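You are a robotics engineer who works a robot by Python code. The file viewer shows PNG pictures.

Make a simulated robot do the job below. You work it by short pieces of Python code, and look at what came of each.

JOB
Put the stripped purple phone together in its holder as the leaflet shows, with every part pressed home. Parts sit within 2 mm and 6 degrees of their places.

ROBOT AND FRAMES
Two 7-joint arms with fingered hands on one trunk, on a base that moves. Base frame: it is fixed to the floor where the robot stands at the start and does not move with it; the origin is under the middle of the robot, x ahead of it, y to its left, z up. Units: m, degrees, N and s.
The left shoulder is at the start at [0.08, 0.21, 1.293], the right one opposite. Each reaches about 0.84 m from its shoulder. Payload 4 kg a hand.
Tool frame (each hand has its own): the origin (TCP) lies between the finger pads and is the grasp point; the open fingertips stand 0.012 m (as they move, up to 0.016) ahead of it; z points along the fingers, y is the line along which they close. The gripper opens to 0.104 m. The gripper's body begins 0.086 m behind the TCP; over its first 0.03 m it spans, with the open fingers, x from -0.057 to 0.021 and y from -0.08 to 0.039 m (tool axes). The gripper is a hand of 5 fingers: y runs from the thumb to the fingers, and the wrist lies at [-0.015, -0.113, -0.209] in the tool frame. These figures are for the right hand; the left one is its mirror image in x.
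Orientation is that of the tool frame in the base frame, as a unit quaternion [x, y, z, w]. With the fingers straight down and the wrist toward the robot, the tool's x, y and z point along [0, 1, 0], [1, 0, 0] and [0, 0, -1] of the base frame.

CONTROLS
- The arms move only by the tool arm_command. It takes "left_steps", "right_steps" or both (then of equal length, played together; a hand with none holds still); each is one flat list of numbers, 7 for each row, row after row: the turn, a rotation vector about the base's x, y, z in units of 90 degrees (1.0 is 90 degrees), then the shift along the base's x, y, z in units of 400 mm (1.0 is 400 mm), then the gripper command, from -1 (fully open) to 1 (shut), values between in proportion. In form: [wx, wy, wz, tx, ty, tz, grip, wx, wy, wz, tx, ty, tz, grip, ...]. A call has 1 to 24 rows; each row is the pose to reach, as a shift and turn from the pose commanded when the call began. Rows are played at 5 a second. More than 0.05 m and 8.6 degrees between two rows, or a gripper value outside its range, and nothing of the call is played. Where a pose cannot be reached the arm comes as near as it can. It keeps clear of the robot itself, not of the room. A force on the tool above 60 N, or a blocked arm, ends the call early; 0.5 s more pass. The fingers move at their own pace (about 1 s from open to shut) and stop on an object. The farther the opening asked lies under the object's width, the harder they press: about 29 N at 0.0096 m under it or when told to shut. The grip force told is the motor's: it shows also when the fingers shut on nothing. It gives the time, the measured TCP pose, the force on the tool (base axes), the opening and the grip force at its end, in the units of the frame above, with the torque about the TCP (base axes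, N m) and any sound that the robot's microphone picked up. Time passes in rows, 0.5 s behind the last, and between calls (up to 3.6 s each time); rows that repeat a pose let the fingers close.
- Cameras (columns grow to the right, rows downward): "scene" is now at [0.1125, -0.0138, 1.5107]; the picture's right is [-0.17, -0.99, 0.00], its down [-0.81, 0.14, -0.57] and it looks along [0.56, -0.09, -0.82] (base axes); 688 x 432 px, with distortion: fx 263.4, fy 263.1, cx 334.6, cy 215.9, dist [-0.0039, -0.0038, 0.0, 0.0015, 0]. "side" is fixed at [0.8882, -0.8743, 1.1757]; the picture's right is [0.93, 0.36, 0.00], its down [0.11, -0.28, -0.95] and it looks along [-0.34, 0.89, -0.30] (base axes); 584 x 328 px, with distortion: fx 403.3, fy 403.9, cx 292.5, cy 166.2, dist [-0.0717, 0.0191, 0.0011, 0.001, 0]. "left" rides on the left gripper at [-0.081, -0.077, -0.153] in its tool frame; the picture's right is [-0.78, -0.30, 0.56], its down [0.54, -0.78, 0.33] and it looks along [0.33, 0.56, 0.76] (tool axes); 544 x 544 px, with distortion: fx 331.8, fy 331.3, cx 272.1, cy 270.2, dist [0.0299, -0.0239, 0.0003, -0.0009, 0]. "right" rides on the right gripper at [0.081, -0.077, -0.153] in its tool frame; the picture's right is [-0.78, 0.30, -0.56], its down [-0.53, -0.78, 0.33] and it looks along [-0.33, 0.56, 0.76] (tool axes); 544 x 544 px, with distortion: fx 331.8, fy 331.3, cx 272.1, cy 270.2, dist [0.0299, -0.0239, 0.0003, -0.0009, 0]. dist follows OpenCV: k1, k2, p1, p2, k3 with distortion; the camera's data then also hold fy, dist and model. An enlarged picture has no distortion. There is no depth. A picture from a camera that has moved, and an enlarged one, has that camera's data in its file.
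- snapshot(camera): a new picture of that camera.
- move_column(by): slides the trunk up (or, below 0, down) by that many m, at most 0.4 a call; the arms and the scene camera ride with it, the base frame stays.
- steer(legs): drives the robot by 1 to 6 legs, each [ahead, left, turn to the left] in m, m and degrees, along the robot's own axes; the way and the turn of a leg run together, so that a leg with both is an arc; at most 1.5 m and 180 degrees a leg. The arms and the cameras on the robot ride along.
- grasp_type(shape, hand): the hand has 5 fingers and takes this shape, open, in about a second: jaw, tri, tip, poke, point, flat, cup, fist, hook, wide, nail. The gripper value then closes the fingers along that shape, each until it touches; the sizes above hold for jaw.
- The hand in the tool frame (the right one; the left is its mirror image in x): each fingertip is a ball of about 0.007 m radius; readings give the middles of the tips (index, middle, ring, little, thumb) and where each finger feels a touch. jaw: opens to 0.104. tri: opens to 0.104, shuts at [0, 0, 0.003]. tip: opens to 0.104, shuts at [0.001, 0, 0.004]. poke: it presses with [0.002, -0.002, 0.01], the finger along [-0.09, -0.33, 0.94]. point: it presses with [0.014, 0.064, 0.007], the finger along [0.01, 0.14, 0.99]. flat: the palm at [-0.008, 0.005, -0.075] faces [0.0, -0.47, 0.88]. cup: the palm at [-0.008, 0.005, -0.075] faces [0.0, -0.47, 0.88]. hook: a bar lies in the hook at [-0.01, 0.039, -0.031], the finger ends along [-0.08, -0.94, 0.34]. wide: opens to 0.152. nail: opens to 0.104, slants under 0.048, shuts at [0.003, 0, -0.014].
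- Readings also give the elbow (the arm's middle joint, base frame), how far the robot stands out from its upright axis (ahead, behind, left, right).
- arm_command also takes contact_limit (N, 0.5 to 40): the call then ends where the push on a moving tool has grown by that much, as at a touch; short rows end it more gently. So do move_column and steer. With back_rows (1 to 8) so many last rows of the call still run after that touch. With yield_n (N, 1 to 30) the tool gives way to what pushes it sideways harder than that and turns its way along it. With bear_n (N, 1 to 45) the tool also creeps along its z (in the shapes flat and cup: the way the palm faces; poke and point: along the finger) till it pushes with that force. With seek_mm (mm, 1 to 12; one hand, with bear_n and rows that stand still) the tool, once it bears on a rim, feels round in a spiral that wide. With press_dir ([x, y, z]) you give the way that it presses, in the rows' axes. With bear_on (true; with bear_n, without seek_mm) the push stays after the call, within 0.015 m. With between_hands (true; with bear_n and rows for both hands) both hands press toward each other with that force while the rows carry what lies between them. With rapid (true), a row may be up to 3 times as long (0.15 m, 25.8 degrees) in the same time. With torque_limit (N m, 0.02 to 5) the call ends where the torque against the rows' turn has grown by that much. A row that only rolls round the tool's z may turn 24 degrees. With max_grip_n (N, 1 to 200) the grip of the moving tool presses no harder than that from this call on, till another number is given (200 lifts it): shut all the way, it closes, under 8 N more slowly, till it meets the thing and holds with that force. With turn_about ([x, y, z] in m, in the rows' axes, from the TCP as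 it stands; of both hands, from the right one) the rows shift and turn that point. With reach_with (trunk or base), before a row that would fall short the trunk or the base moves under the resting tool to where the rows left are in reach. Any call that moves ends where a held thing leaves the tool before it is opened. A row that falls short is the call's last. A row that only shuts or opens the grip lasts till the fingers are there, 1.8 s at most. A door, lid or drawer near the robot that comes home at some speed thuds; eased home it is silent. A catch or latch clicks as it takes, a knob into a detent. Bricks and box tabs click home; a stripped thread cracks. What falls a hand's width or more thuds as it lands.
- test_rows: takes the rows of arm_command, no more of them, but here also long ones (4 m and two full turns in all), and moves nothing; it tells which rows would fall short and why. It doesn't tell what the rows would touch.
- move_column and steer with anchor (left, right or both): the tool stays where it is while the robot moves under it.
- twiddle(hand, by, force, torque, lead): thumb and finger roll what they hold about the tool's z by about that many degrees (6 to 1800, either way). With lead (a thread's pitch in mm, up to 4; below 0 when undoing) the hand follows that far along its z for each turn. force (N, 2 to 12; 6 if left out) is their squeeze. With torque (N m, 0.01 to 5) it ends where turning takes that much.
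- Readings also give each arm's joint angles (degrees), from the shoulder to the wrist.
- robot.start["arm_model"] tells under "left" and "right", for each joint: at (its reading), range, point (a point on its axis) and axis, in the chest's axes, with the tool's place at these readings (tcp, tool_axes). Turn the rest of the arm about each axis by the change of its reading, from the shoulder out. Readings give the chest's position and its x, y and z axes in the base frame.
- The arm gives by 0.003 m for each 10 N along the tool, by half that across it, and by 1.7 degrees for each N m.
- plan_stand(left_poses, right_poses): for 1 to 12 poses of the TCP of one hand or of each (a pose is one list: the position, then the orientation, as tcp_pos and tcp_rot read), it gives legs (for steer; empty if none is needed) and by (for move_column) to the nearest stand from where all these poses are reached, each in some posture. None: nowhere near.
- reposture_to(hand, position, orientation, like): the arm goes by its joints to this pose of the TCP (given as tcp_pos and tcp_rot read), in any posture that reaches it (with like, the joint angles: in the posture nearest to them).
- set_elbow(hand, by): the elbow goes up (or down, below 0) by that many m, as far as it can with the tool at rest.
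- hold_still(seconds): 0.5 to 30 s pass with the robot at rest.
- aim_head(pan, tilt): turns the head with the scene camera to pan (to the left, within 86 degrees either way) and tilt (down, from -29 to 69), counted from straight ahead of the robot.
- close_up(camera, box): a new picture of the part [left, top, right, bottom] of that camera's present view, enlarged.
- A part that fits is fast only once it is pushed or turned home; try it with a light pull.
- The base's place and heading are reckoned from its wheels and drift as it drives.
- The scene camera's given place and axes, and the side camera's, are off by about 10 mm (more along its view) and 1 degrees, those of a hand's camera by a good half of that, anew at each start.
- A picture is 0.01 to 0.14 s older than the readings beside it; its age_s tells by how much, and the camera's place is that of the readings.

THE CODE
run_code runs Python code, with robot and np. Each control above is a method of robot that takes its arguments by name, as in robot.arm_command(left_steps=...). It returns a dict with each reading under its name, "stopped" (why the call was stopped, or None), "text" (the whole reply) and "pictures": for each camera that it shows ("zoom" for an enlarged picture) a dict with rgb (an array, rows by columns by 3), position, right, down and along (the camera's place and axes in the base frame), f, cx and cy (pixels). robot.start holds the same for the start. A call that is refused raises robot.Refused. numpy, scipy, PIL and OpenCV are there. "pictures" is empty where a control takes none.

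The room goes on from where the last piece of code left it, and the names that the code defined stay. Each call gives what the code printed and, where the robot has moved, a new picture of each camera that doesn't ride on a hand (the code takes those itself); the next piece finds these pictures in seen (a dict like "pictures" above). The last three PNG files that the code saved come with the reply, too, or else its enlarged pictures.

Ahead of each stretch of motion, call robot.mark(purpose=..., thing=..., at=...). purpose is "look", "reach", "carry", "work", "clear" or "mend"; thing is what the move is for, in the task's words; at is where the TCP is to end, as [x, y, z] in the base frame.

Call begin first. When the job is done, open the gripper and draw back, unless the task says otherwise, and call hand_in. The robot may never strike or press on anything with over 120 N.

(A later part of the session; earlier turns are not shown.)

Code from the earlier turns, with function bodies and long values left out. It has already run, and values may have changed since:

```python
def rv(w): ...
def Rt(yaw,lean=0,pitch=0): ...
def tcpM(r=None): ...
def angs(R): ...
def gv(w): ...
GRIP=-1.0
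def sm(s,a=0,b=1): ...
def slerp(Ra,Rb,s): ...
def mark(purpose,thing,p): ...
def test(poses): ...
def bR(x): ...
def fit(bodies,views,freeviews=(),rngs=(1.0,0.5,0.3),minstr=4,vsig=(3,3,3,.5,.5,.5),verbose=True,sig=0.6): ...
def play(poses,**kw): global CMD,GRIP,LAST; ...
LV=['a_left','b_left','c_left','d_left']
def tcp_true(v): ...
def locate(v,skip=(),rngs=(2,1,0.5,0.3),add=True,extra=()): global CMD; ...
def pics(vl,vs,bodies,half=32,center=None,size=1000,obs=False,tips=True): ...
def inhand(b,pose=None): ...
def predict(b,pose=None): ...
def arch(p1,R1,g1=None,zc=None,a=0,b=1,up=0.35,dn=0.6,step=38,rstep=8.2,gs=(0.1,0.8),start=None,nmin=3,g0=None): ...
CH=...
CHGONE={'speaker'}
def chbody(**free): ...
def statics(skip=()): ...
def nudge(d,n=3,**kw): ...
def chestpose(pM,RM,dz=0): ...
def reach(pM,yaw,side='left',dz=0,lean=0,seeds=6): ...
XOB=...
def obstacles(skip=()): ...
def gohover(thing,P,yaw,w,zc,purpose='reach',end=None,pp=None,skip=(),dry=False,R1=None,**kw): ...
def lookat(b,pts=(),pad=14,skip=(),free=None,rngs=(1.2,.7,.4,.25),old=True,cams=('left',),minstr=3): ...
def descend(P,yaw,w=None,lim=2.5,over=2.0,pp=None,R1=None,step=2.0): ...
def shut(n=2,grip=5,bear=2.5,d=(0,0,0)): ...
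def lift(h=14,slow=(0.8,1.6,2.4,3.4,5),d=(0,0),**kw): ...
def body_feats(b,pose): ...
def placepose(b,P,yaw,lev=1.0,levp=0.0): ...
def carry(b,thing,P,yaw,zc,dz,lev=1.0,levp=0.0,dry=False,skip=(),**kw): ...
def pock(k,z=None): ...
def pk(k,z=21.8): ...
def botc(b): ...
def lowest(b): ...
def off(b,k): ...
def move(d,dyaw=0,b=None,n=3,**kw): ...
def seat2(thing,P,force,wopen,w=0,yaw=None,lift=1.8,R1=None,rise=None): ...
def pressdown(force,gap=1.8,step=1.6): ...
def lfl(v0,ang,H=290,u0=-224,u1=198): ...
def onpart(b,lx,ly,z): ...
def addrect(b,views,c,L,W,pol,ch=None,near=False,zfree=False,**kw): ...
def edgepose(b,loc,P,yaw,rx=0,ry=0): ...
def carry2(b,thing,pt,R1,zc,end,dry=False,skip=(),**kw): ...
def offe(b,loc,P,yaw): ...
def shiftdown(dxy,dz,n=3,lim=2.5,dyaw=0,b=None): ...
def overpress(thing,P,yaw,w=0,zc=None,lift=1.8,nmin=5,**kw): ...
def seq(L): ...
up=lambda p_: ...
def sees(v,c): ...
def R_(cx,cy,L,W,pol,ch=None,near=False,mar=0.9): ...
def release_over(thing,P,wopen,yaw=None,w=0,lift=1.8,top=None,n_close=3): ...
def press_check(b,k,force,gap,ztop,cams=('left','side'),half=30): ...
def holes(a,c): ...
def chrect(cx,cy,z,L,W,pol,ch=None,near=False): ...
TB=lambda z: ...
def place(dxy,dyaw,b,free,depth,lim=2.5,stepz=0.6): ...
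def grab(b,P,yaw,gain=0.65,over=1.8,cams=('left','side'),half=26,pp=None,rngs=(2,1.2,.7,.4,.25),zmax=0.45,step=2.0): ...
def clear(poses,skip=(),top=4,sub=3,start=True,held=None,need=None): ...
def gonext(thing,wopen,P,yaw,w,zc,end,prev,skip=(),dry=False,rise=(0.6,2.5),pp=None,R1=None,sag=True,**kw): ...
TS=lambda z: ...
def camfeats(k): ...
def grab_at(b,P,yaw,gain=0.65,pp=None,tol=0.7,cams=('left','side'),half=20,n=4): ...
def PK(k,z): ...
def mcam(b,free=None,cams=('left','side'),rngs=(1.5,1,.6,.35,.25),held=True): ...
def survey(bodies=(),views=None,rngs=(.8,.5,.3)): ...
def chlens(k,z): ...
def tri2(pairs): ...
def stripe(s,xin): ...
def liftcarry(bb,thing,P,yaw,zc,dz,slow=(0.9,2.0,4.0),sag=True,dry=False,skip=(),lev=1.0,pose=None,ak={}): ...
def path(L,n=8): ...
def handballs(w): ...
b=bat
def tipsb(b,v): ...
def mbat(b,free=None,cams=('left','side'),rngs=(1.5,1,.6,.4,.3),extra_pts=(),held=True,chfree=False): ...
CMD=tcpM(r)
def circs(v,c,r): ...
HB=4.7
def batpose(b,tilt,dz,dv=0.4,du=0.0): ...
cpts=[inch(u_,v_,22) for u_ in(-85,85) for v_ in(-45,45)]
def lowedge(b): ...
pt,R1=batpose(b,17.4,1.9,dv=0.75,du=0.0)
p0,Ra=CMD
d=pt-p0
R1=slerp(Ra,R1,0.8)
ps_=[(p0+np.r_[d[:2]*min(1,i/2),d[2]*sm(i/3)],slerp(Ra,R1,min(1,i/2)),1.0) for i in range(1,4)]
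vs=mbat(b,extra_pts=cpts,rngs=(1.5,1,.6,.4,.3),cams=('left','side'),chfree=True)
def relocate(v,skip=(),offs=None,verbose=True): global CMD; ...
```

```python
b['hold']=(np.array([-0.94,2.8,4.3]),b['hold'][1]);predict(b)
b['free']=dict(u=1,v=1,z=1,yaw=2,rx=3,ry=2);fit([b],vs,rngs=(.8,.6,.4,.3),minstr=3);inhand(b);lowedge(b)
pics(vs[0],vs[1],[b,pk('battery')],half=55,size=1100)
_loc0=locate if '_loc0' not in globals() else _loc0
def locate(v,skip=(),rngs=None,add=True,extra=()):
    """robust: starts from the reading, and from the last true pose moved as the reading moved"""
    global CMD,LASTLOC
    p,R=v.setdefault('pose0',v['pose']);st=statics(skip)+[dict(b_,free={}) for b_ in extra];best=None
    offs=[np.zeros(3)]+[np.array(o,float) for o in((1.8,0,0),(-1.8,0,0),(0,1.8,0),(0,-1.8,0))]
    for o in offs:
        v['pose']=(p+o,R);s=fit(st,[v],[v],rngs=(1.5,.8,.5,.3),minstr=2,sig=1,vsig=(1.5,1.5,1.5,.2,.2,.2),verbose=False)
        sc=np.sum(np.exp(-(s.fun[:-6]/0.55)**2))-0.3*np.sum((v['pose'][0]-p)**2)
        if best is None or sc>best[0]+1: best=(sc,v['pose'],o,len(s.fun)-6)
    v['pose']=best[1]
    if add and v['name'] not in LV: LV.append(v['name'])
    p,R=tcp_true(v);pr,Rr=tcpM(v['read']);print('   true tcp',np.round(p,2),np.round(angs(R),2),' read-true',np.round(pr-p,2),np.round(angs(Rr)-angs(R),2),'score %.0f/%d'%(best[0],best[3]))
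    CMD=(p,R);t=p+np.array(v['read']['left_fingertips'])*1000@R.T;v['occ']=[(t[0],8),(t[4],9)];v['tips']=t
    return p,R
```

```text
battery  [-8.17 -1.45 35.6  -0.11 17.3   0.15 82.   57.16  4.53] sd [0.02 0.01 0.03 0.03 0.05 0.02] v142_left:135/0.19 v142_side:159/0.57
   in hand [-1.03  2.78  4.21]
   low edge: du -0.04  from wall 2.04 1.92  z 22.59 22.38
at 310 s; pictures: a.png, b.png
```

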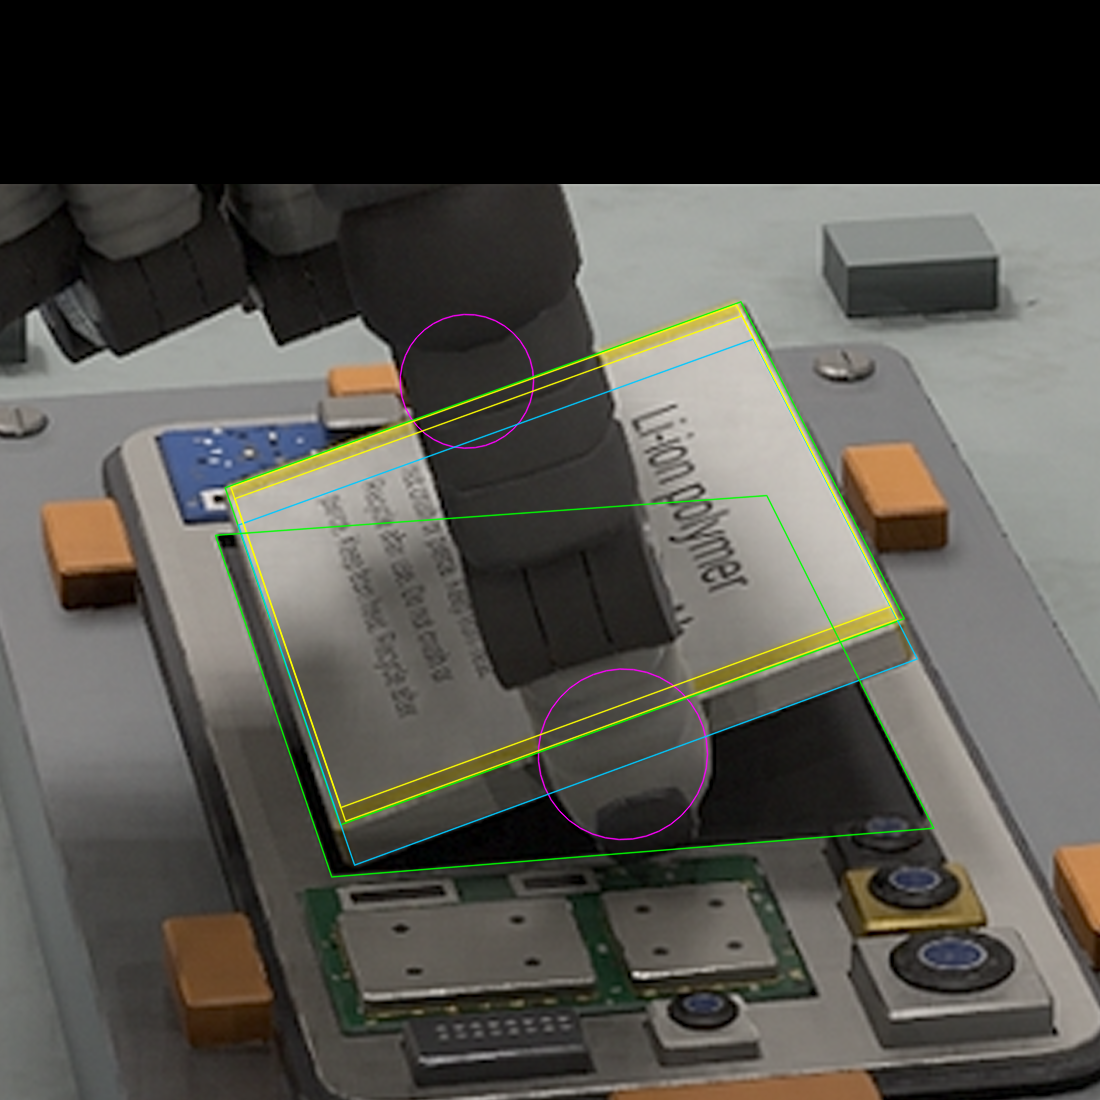

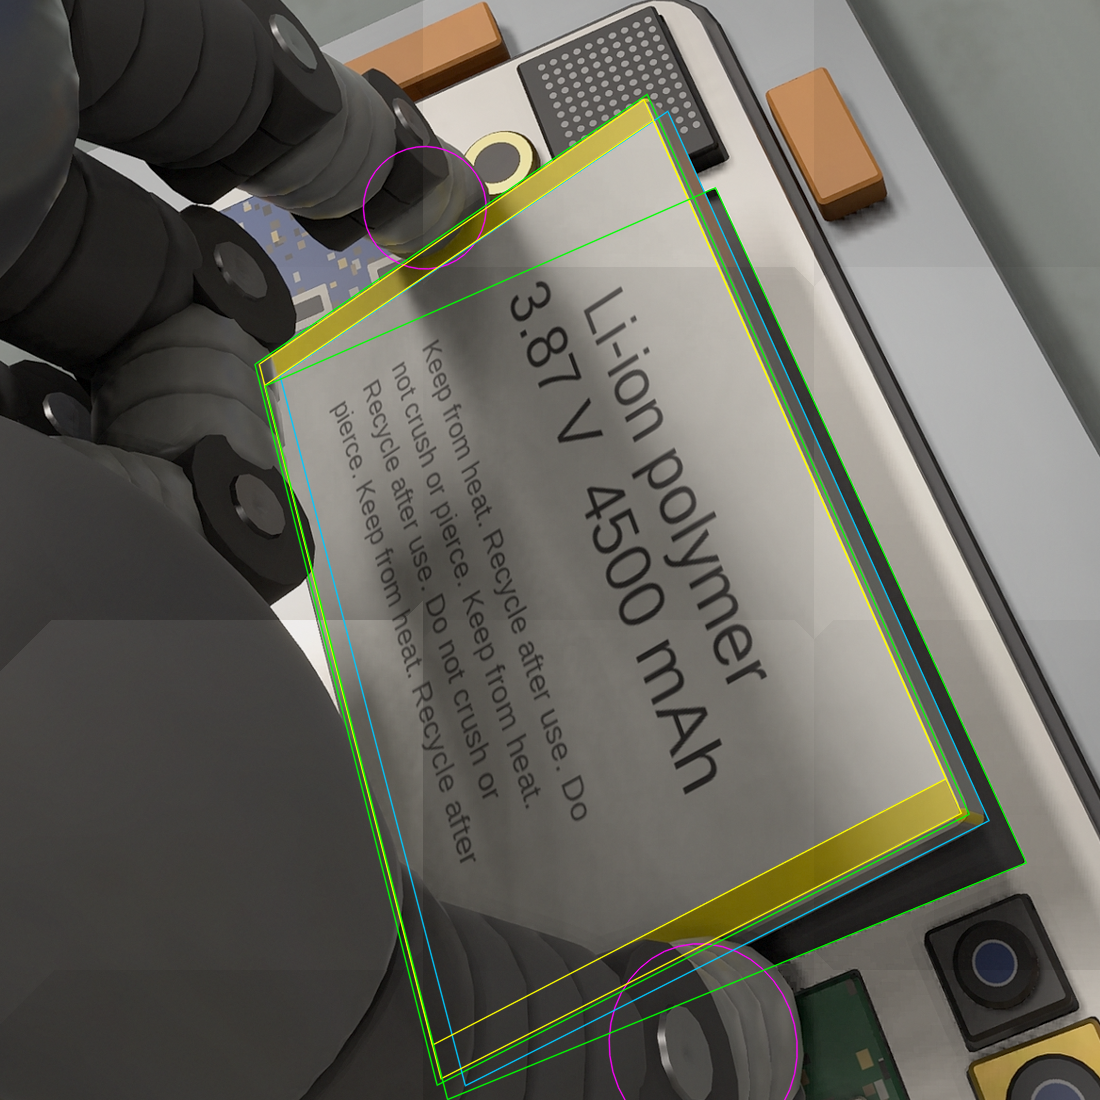

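```python
p0,Ra=CMD
ps_=[(p0+np.array(d_),Ra,1.0) for d_ in ((0,-0.15,-0.7),(0,-0.4,-1.4),(0,-0.8,-1.7),(0,-1.15,-1.7))]
r=play(ps_,contact_limit=2)
vs=mbat(b,extra_pts=cpts,rngs=(1,.6,.4,.3),cams=('left','side'),chfree=True);lowedge(b)
pics(vs[0],vs[1],[b,pk('battery')],half=55,size=1100)
```

```text
t=310.7 stop: None | tcp [-5.85 -6.56 38.34] ang [ 89.73 -19.19   1.3 ] F [ 0.6  0.9 -1. ] w 81.6 gf 3.6 idx [ 0.2 48.6  5.3] th [ -1.5 -44.7   3. ]
   > left_touch: [[0.0, 0.0435, 0.004], -, -, -, [-0.0009, -0.0393, 0.0028]]
   > left joints allow a turn about the tool's z of: [160.0, -10.0]
    err [-0.56 -1.62  0.86] [ 0.23 -0.18 -0.04]
   true tcp [-5.83 -5.99 38.55] [ 89.72 -18.97   1.46]  read-true [-0.01 -0.57 -0.2 ] [ 0.01 -0.22 -0.16] score 401/686
   chassis [ 0.34 -0.43 21.85  0.02]
battery  [-8.72 -3.39 35.08  0.13 19.1   0.   82.   57.16  4.53] sd [0.02 0.01 0.03 0.02 0.05 0.02] v143_left:144/0.18 v143_side:135/0.54
   in hand [-1.34  2.84  4.21]
   tilt in hand [-179.9    1.3  -90.4]
   tips in part: idx [-45.8  -1.2  -0. ] mid [  7.3 -10.4  58.8] th [47.5 -0.1  0.1]
   low edge: du -0.51  from wall 0.43 0.59  z 21.15 21.14
at 311 s; pictures: scene, side, a.png, b.png
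```

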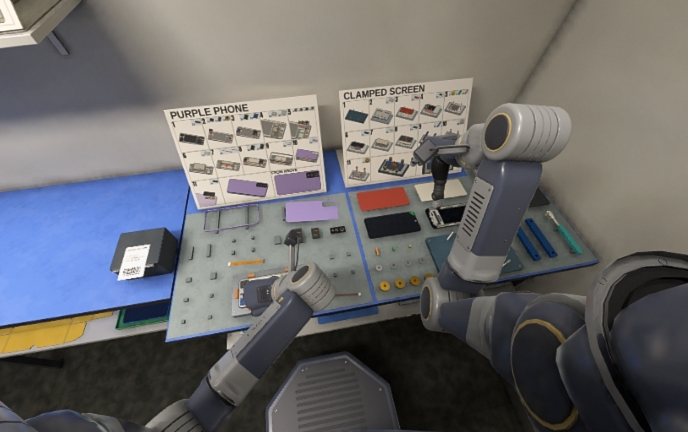

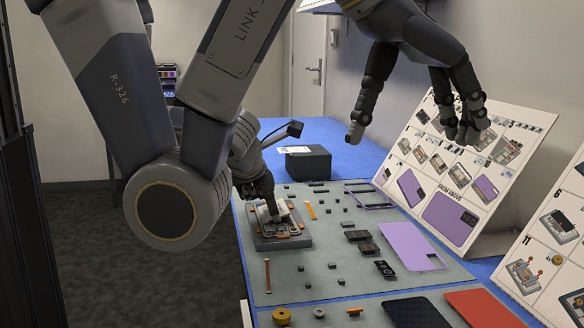

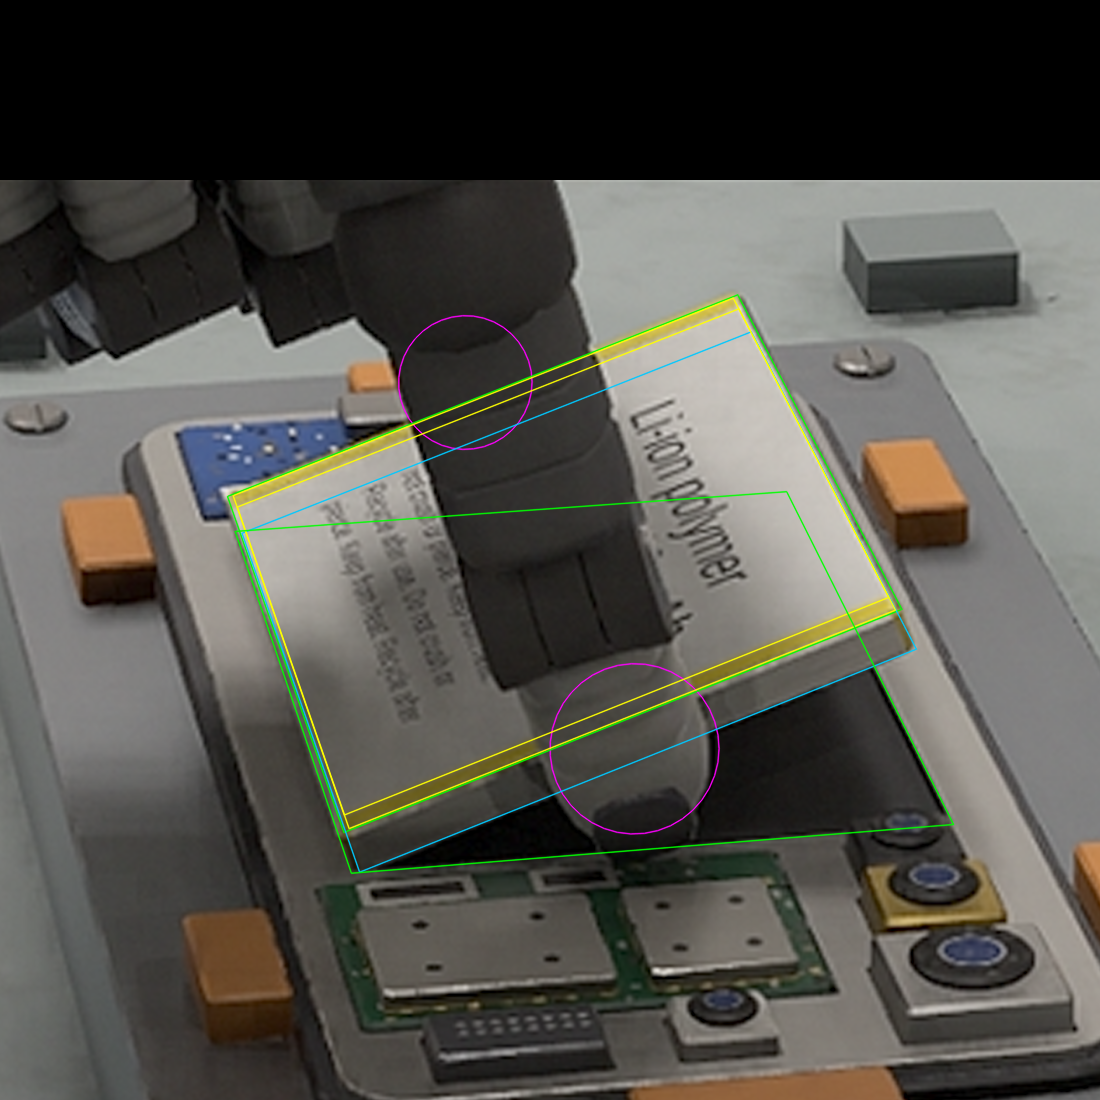

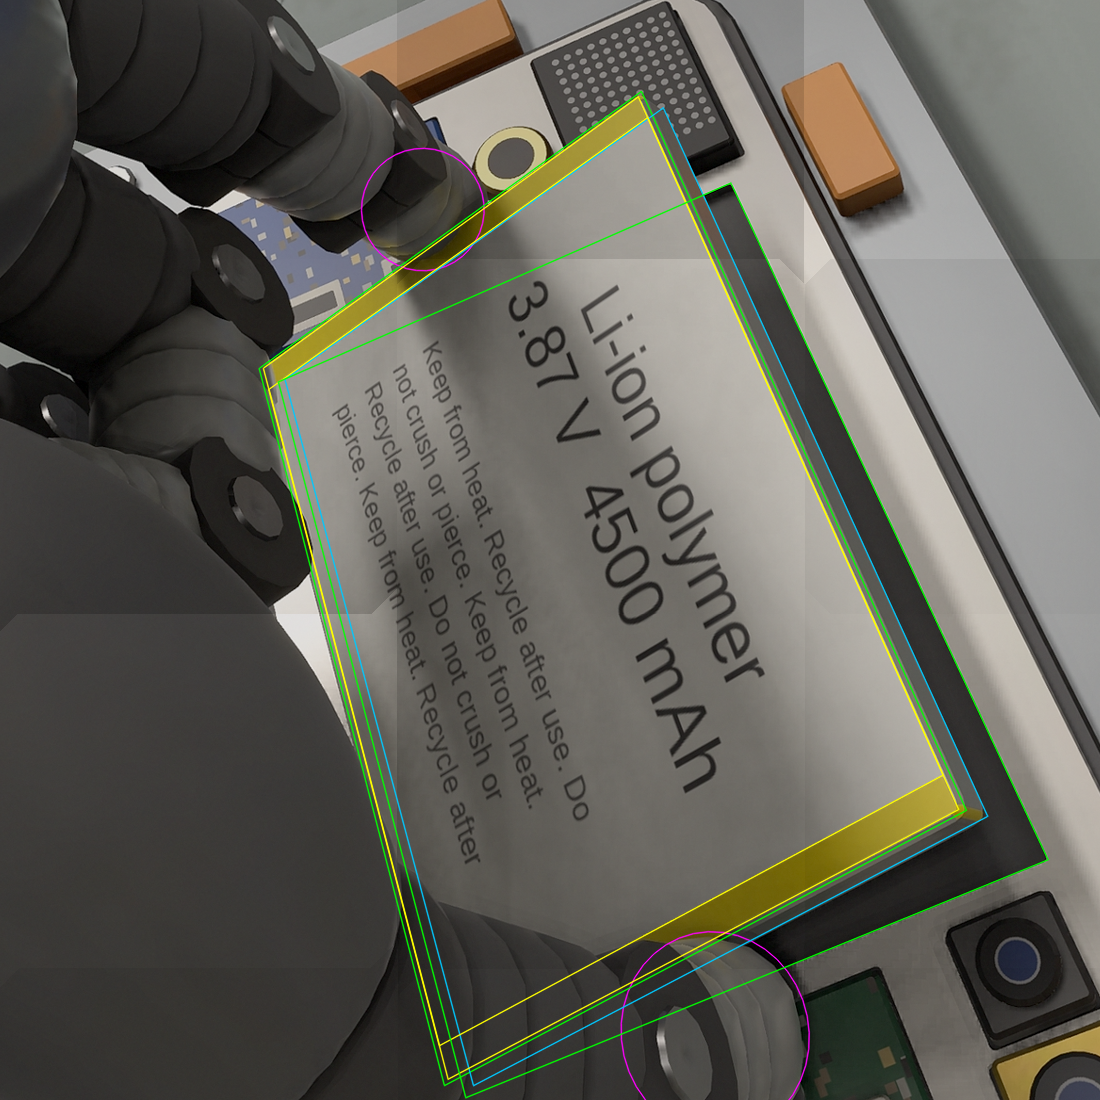

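```python
p0,Ra=CMD
r=play([(p0,Ra,gv(88))])
x_=np.array(pk('battery')['x']);b['x'][:6]=[x_[0],x_[1],26,x_[3],0,0]
vs=mbat(b,extra_pts=cpts,rngs=(1.5,1,.6,.4,.3),cams=('left','side'),chfree=True,held=False)
def inchassis(b):
    x=np.array(b['x']);q=rv([0,0,-CH['x'][3]])@(x[:3]-[CH['x'][0],CH['x'][1],0]);print('   in chassis',np.round(q,2),'yaw %.2f rx %.2f ry %.2f'%(x[3]-CH['x'][3],x[4],x[5]));return q
inchassis(b)
pics(vs[0],vs[1],[b,pk('battery')],half=55,size=1100)
```

```text
t=311.8 stop: None | tcp [-5.87 -6.78 38.44] ang [ 89.73 -19.19   1.3 ] F [-0.1 -0.1  0.3] w 88.7 gf 0.0 idx [ 0.1 50.2  4.9] th [ -0.1 -52.9   2.9]
   > left_mean force: [0.13, 0.26, -0.11]
   > left joints allow a turn about the tool's z of: [160.0, -10.0]
    err [-0.08 -0.76 -0.11] [ 0.2  -0.16 -0.05]
   true tcp [-5.96 -6.57 38.6 ] [ 89.83 -19.17   1.4 ]  read-true [ 0.09 -0.22 -0.16] [-0.1  -0.02 -0.09] score 309/682
   chassis [ 0.44 -0.22 21.85 -0.07]
battery  [-8.56 -0.74 25.55 -1.44 -1.66 -0.49 82.   57.16  4.53] sd [0.01 0.01 0.03 0.02 0.06 0.02] v144_left:157/0.21 v144_side:114/0.83
   tips in part: idx [-47.5  -6.    9.8] mid [  7.3 -31.1  55.4] th [55.6 -3.4  8.6]
   in chassis [-9.   -0.54 25.55] yaw -1.36 rx -1.66 ry -0.49
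at 312 s; pictures: scene, side, a.png, b.png
```

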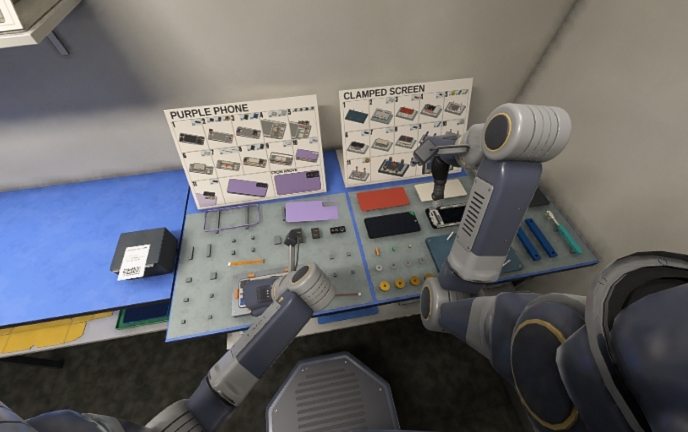

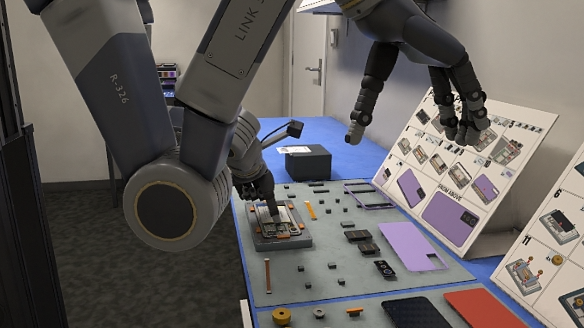

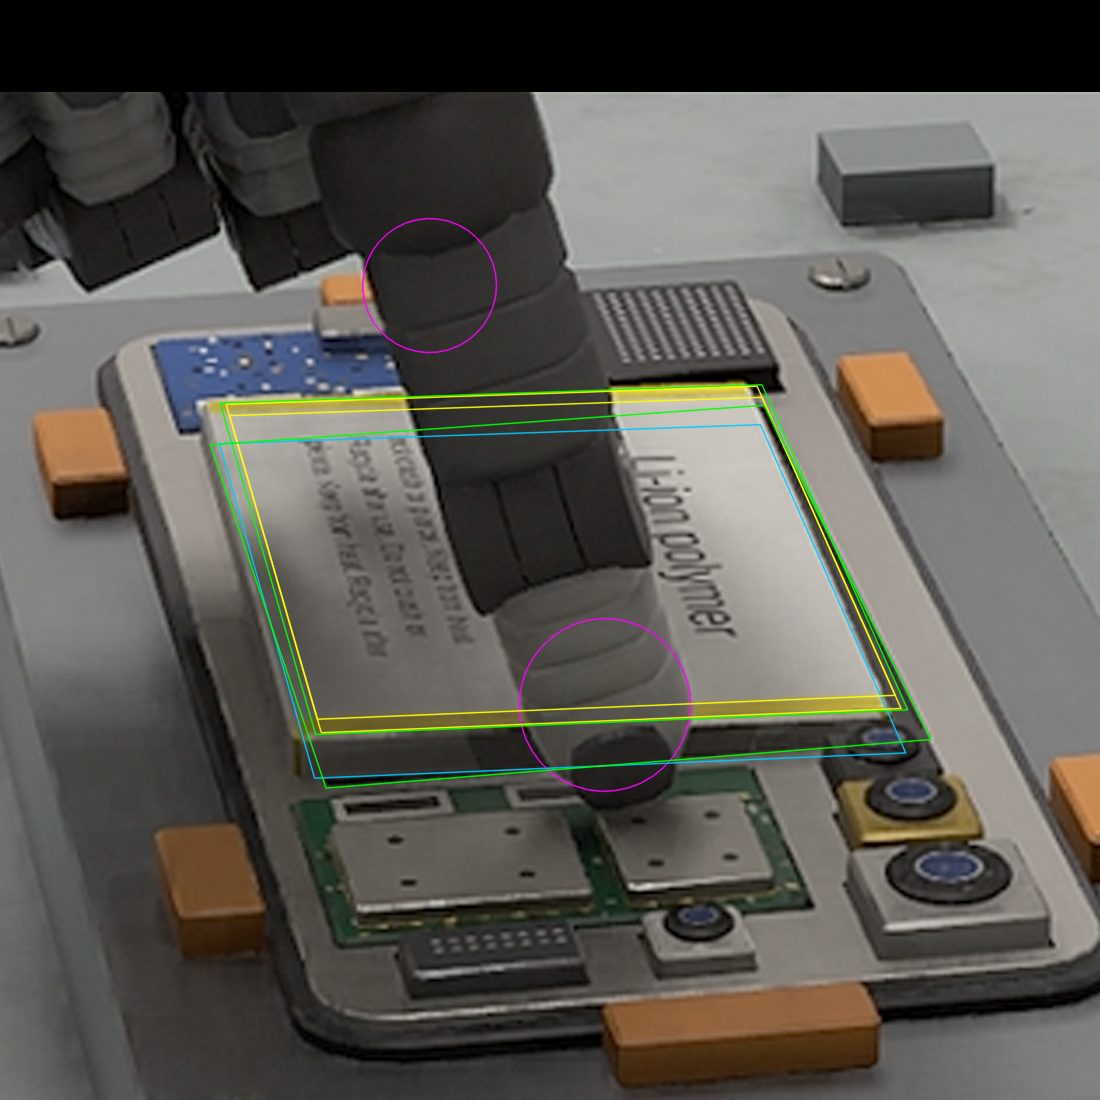

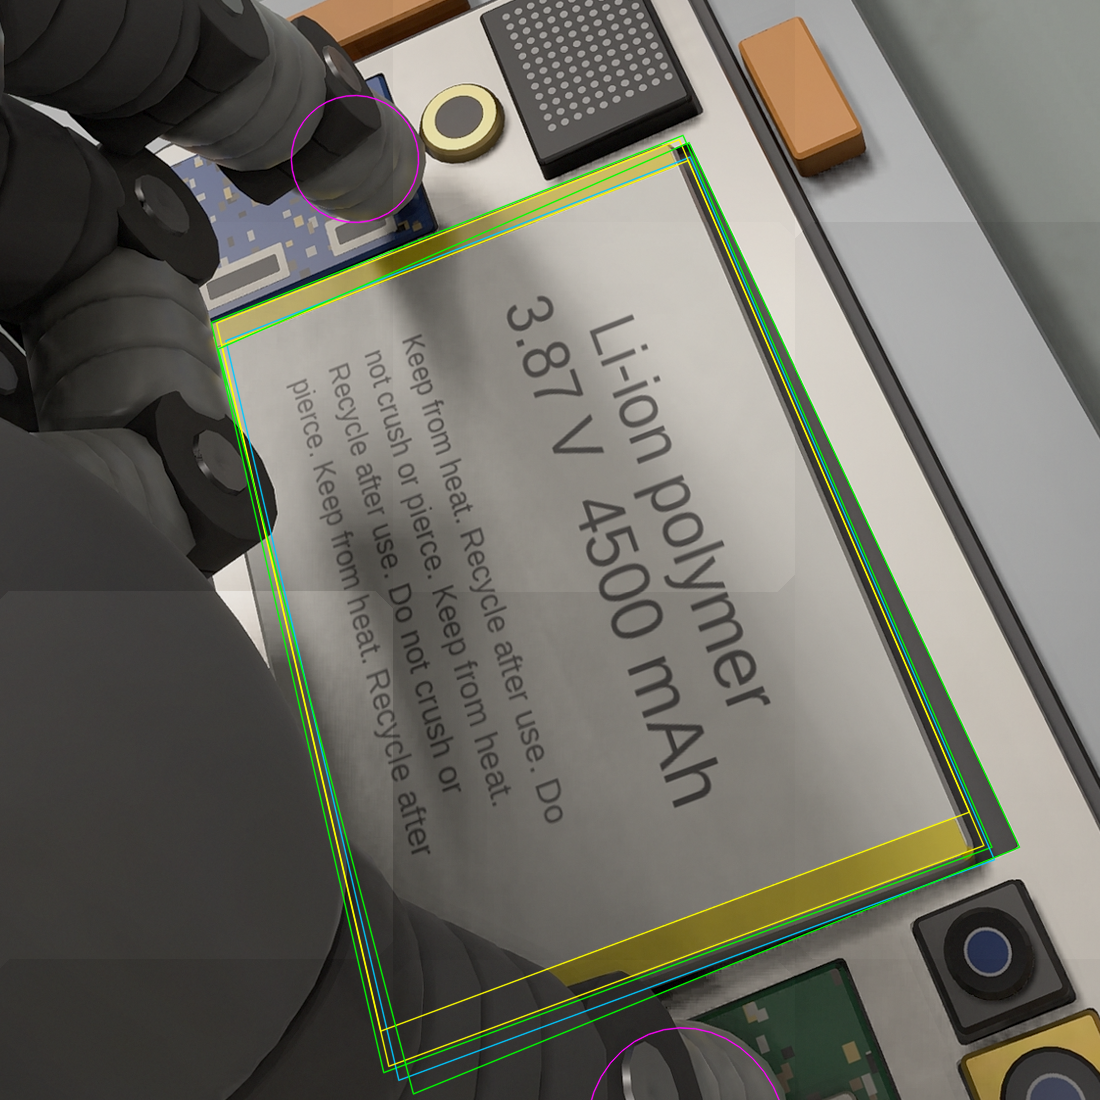

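```python
CHGONE.add('battery');CH['x'][:4]=[0.34,-0.43,21.85,0.02]
vl=vs[0];locate(vl,skip=['battery'],add=False)
st=[s_ for s_ in statics(['battery']) if s_['name']!='chassis']
fit(st+[chbody(u=.4,v=.4,yaw=.3)],vs,[vl],rngs=(.7,.5,.3),minstr=3,vsig=(1,1,1,.15,.15,.15));CMD=tcp_true(vl)
b['x'][:6]=[-8.5,-2.3,25.8,-1.4,-1.3,-0.3]
b['free']=dict(u=1,v=1,z=1,yaw=2,rx=3,ry=2);fit([b],vs,rngs=(.8,.6,.4,.3),minstr=3);inchassis(b)
def corners(b,k='battery',hl=41,hw=29,H=4.7):
    x=np.array(b['x']);E=x[:3]+np.array([[-hl,-hw,-H],[hl,-hw,-H],[hl,hw,-H],[-hl,hw,-H]])@bR(x).T;x_=np.array(pk(k)['x']);q=(E-[x_[0],x_[1],0])@rv([0,0,x_[3]]);print(np.round(q,2));return q
corners(b)
pics(vs[0],vs[1],[b,pk('battery')],half=55,size=1100)
```

```text
true tcp [-5.93 -6.37 38.5 ] [ 89.68 -19.01   1.49]  read-true [ 0.05 -0.42 -0.06] [ 0.05 -0.18 -0.19] score 208/632
chassis  [  0.42  -0.23  21.85  -0.07   0.     0.   160.6   72.6    0.  ] sd [0.01 0.01 0.01] v144_left:260/0.22 v144_side:332/0.14
view v144_left [ 0.02  0.22  0.1  -0.04 -0.02  0.01] sd [0.04 0.04 0.02 0.01 0.01 0.  ] inl 540/623 med 0.32
battery  [-8.59 -2.54 25.64 -1.47 -1.59 -0.51 82.   57.16  4.53] sd [0.01 0.01 0.03 0.02 0.06 0.02] v144_left:156/0.18 v144_side:127/0.48
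   in chassis [-9.01 -2.32 25.64] yaw -1.40 rx -1.59 ry -0.51
[[-42.17 -30.46  21.38]
 [ 39.81 -32.45  22.11]
 [ 41.22  25.52  20.5 ]
 [-40.75  27.5   19.78]]
at 312 s; pictures: a.png, b.png
```

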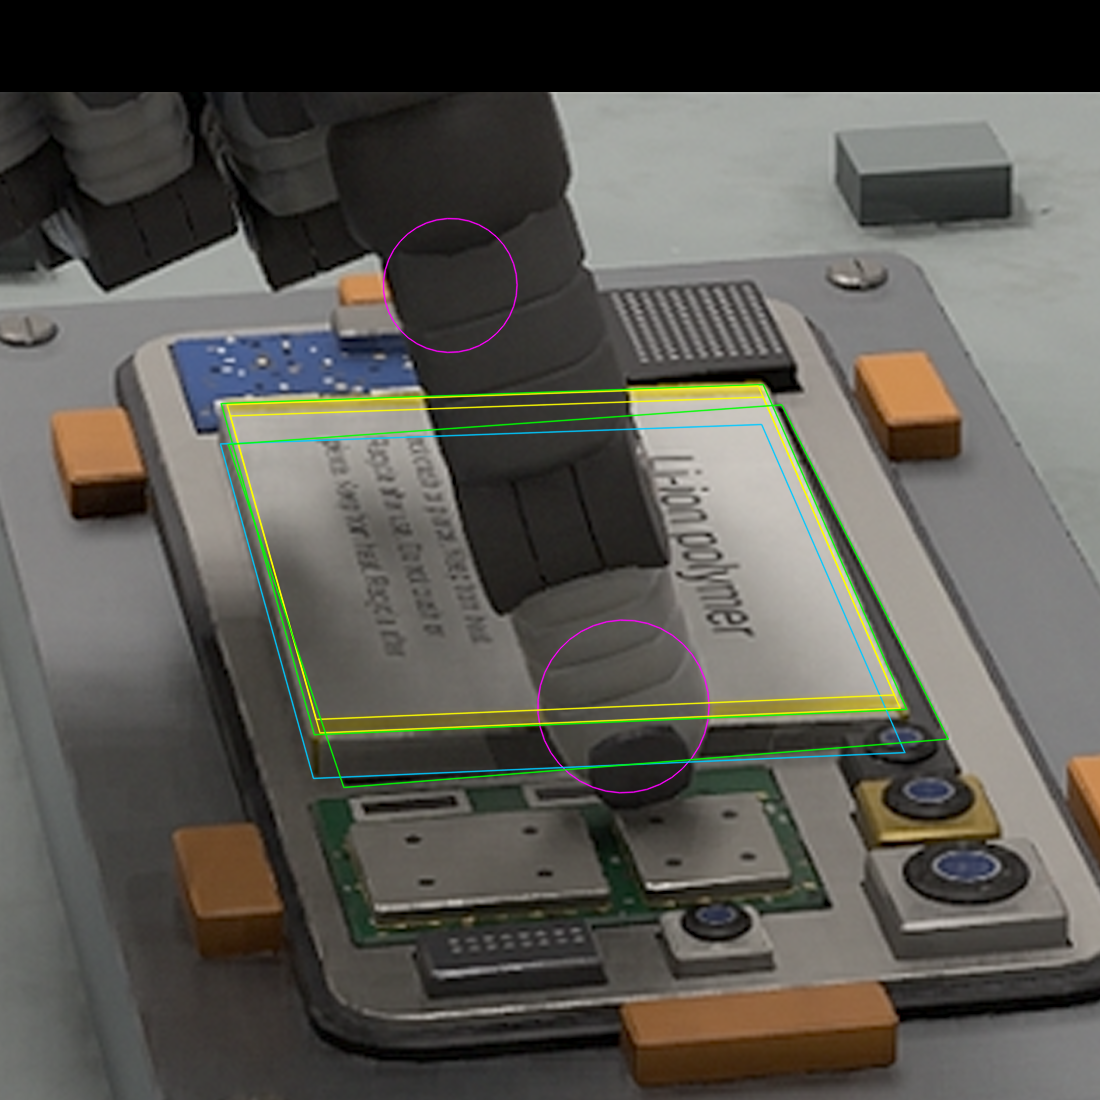

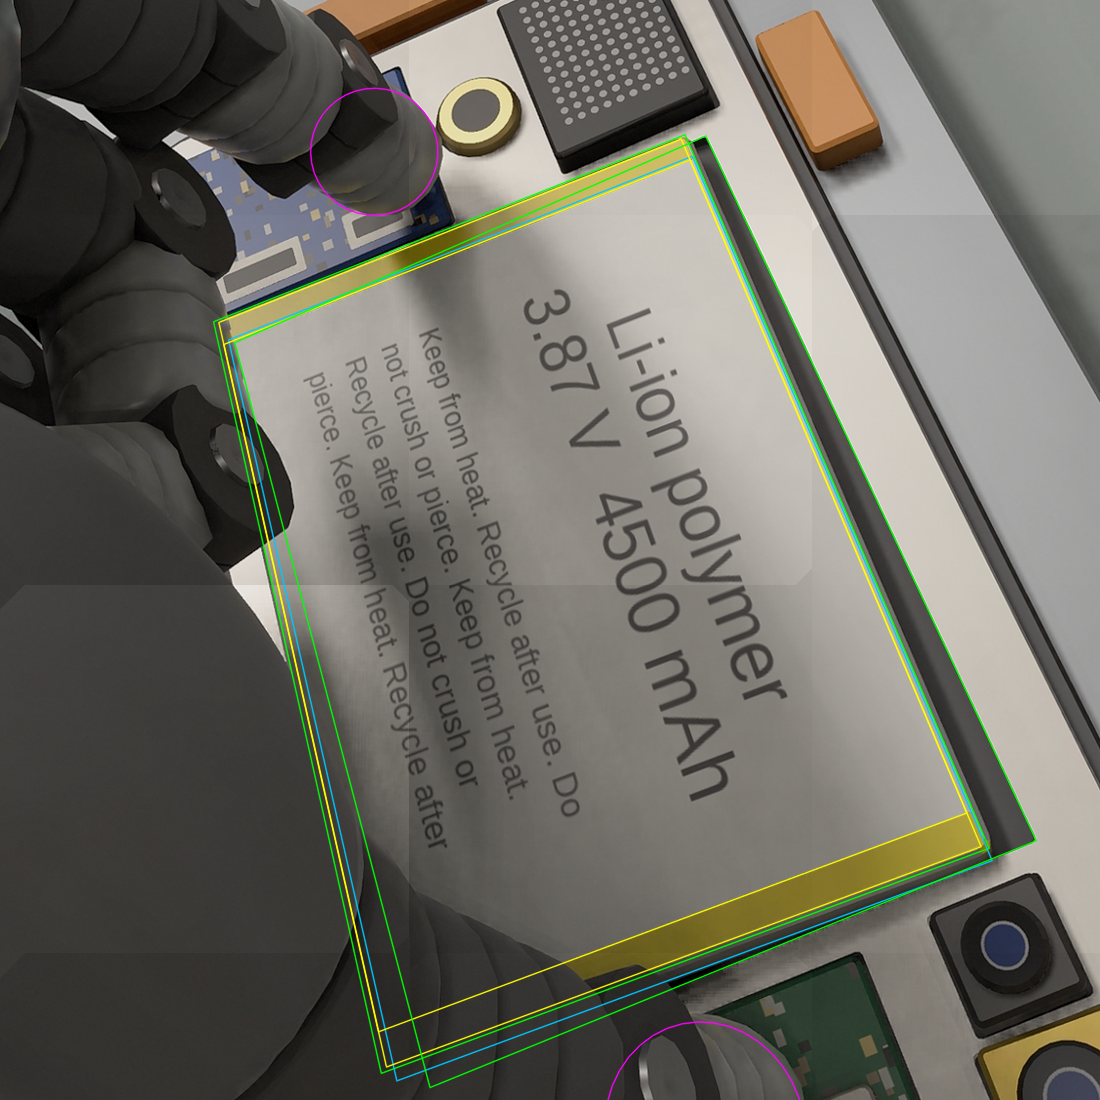

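```python
XOB['batP']=(-8.6,-2.5,-1.4,82,58,0,26.6)
pt=np.array([6.,-0.5,41.]);mark('mend','battery',pt-[0,-3,8])
ps_=arch(pt,Rt(0),gv(68),zc=48,a=.1,b=.95,up=.22,dn=.7,gs=(.35,.9),nmin=8);clear(ps_[1:],start=False);test(ps_)
r=play(ps_)
vs=mbat(b,extra_pts=cpts,rngs=(1,.6,.4,.3),cams=('left','side'),chfree=True,held=False);inchassis(b);corners(b)
print(np.round(vs[0]['tips'],1))
pics(vs[0],vs[1],[b,pk('battery')],half=62,size=1100,center=np.array([0,0,32.]))
```

```text
clear: shSP 10.8(thumb@0.0), shBP 10.9(thumb@0.0), mainP 12.6(thumb@0.0), batP 13.2(idx@0.0)  n=18
every row is in reach
left fingertips at the last pose, as now bent (base frame): [[0.63, -0.141, 0.836], [0.581, -0.163, 0.89], [0.569, -0.152, 0.9], [0.562, -0.142, 0.906], [0.544, -0.199, 0.839]]
t=316.1 stop: None | tcp [ 4.48  0.25 39.05] ang [ 0.03 -0.1  -0.32] F [-0.8  0.4 -0.4] w 68.9 gf 0.0 idx [ 0.  40.5  0.8] th [ -1.6 -42.1   2. ]
   > left joints allow a turn about the tool's z of: [120.0, -80.0]
    err [-1.52  0.75 -1.95] [-0.32 -0.1   0.03]
   true tcp [ 5.39  1.03 39.65] [ 0.07  0.01 -0.27]  read-true [-0.91 -0.78 -0.59] [-0.05 -0.11 -0.05] score 320/635
   chassis [ 0.47 -0.25 21.85 -0.07]
battery  [-8.57 -2.42 25.83 -1.48 -1.64 -0.18 82.   57.16  4.53] sd [0.01 0.03 0.02 0.03 0.07 0.03] v145_left:98/0.10 v145_side:180/0.12
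   tips in part: idx [12.8 43.9 14. ] mid [ 4.6 -1.3 61. ] th [ 16.6 -38.6  10.9]
   in chassis [-9.03 -2.18 25.83] yaw -1.42 rx -1.64 ry -0.18
[[-42.22 -30.31  21.83]
 [ 39.75 -32.33  22.08]
 [ 41.19  25.63  20.43]
 [-40.79  27.65  20.18]]
[[  5.3  41.5  38.7]
 [ -4.1  -2.1  86.9]
 [-18.9  -5.6  94.3]
 [-31.3  -7.6 101.7]
 [  7.  -41.1  37.8]]
at 316 s; pictures: scene, side, a.png, b.png
```

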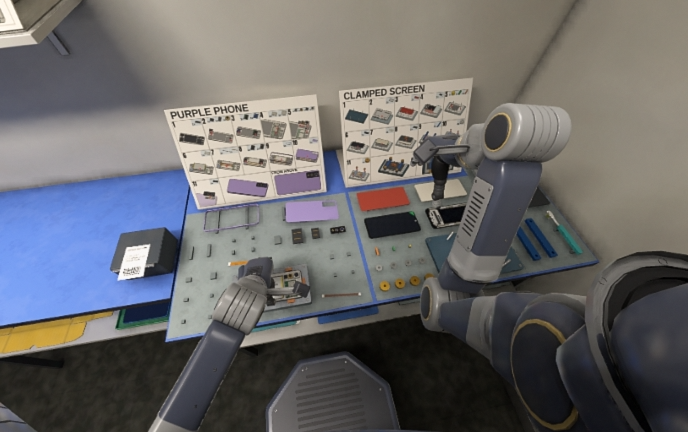

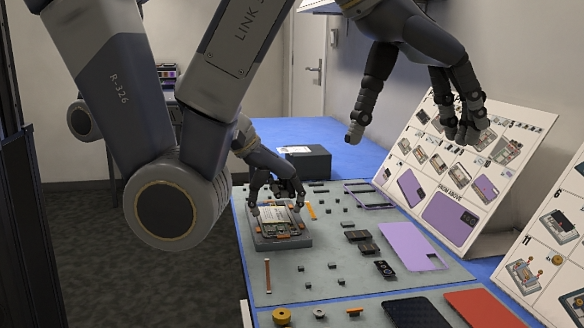

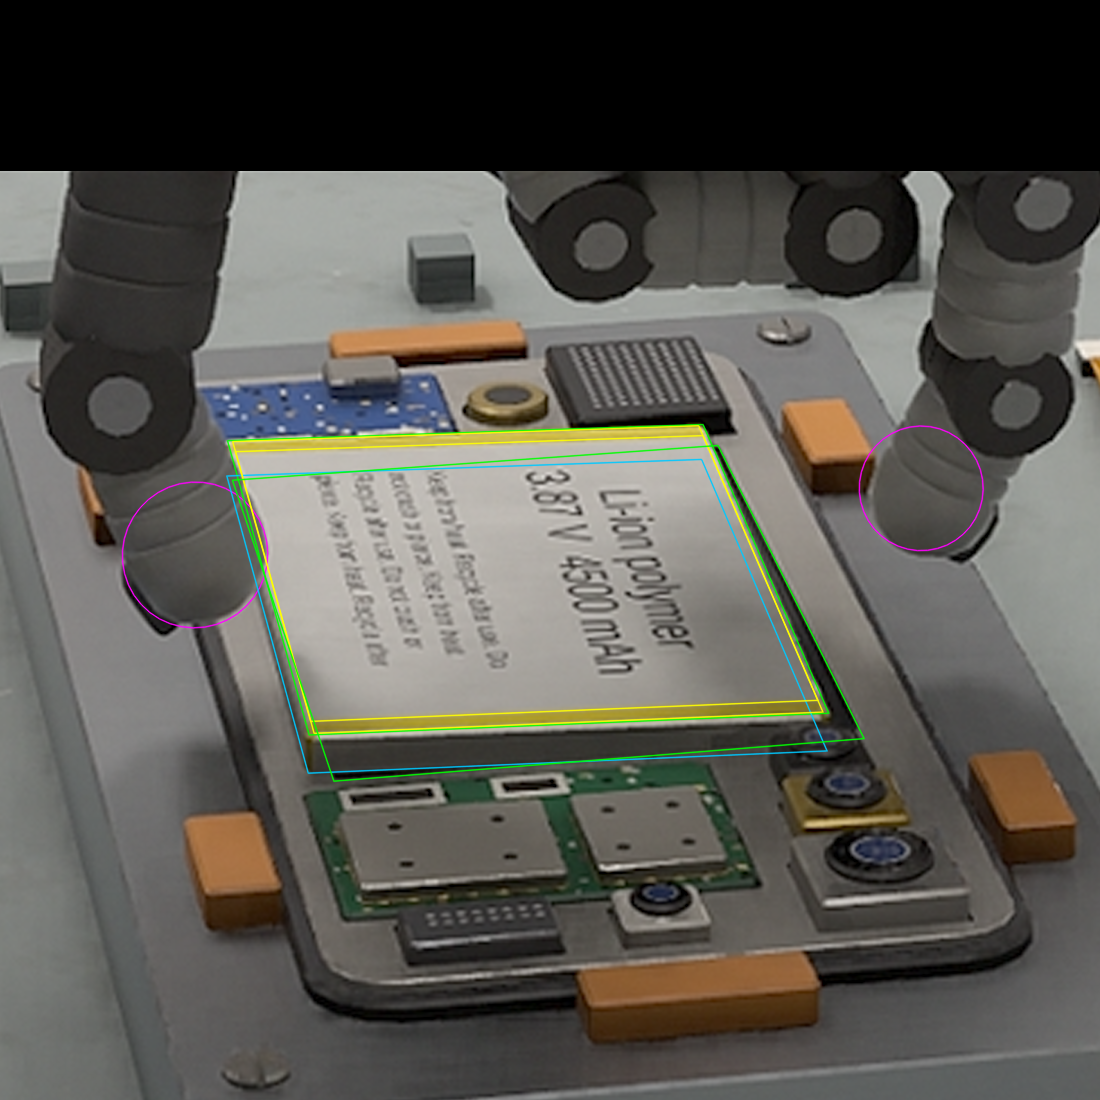

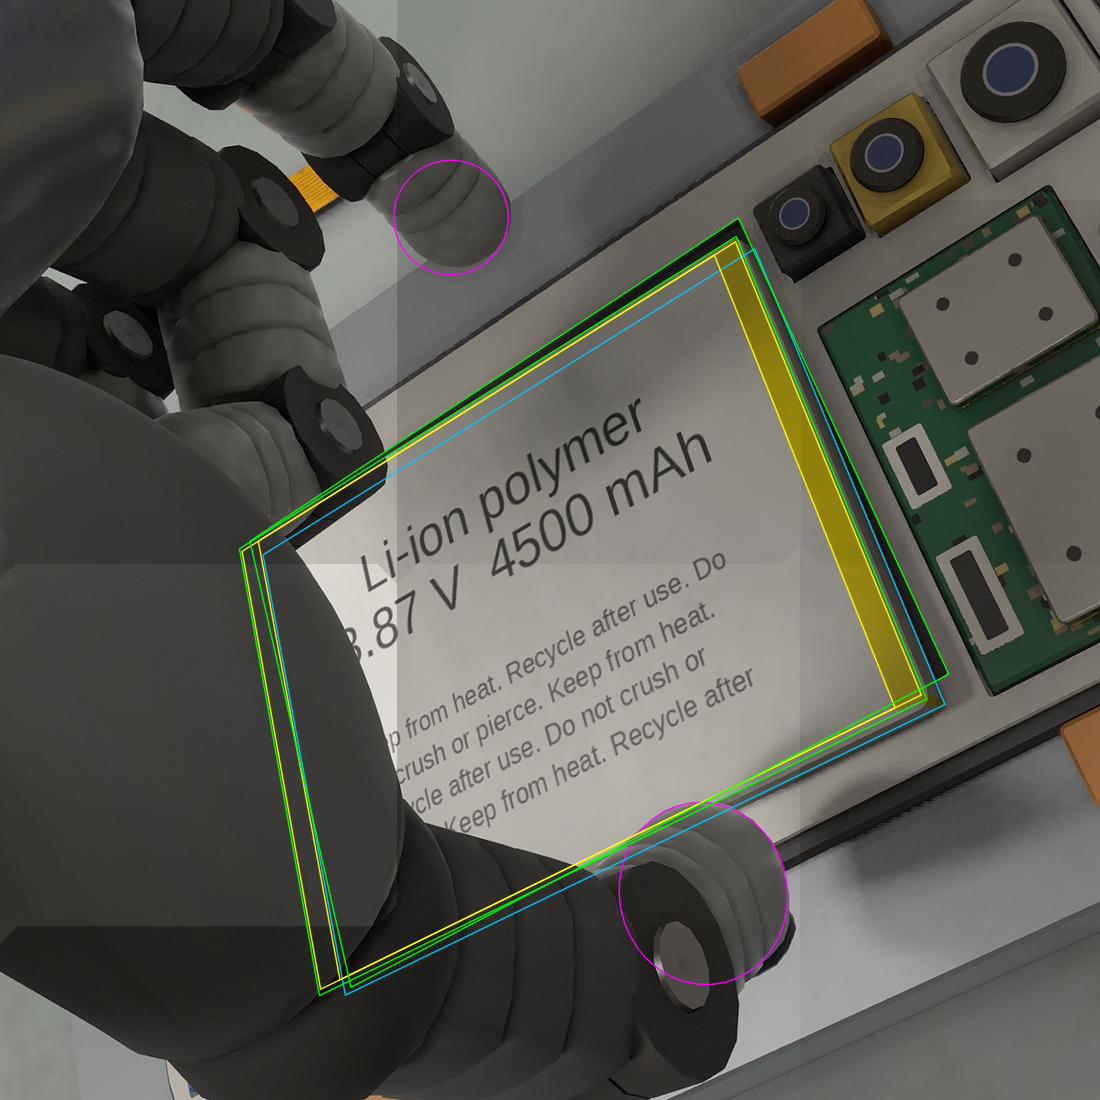

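```python
p0,Ra=CMD;mark('mend','battery',p0+[0,6,-6.6])
ps_=[(p0+np.array(d_,float),Ra,GRIP) for d_ in ((0,-0.2,-2.2),(0,-0.2,-5.0),(0,0.3,-6.5),(0,1.5,-6.6),(0,2.7,-6.6),(0,3.8,-6.6),(0,4.8,-6.6),(0,5.6,-6.6))]
r=play(ps_,contact_limit=2.5)
best=None
x_=np.array(pk('battery')['x']);b['x'][:6]=[x_[0],x_[1],25.5,x_[3],0,0]
vs=mbat(b,extra_pts=cpts,rngs=(1,.6,.4,.3),cams=('left','side'),chfree=True,held=False);inchassis(b);corners(b)
print(np.round(vs[0]['tips'][[0,4]],1))
pics(vs[0],vs[1],[b,pk('battery')],half=55,size=1100)
```

```text
t=318.2 stop: None | tcp [ 4.35  6.35 32.86] ang [ 0.03 -0.1  -0.32] F [-0.6  0.2 -0.2] w 68.2 gf 0.1 idx [ 0.  40.5  0.8] th [ -2.8 -41.7   0.4]
   > left joints allow a turn about the tool's z of: [130.0, -80.0]
    err [-1.08 -0.27 -0.2 ] [-0.04 -0.12 -0.05]
   true tcp [ 5.33  6.28 33.48] [ 0.13  0.02 -0.28]  read-true [-0.98  0.08 -0.62] [-0.11 -0.12 -0.03] score 298/663
   chassis [ 0.47 -0.24 21.85 -0.07]
battery  [-8.14 -1.1  25.79 -0.57 -1.75 -0.16 82.   57.16  4.53] sd [0.01 0.02 0.02 0.03 0.05 0.03] v146_left:95/0.13 v146_side:168/0.12
   tips in part: idx [12.9 47.8  8.1] mid [ 4.1  2.6 55. ] th [ 16.7 -34.4   6.4]
   in chassis [-8.61 -0.87 25.79] yaw -0.50 rx -1.75 ry -0.16
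[[-41.35 -29.67  21.87]
 [ 40.65 -30.37  22.09]
 [ 41.15  27.6   20.31]
 [-40.84  28.31  20.09]]
[[  5.2  46.8  32.5]
 [  8.2 -35.4  33.3]]
at 318 s; pictures: scene, side, a.png, b.png
```

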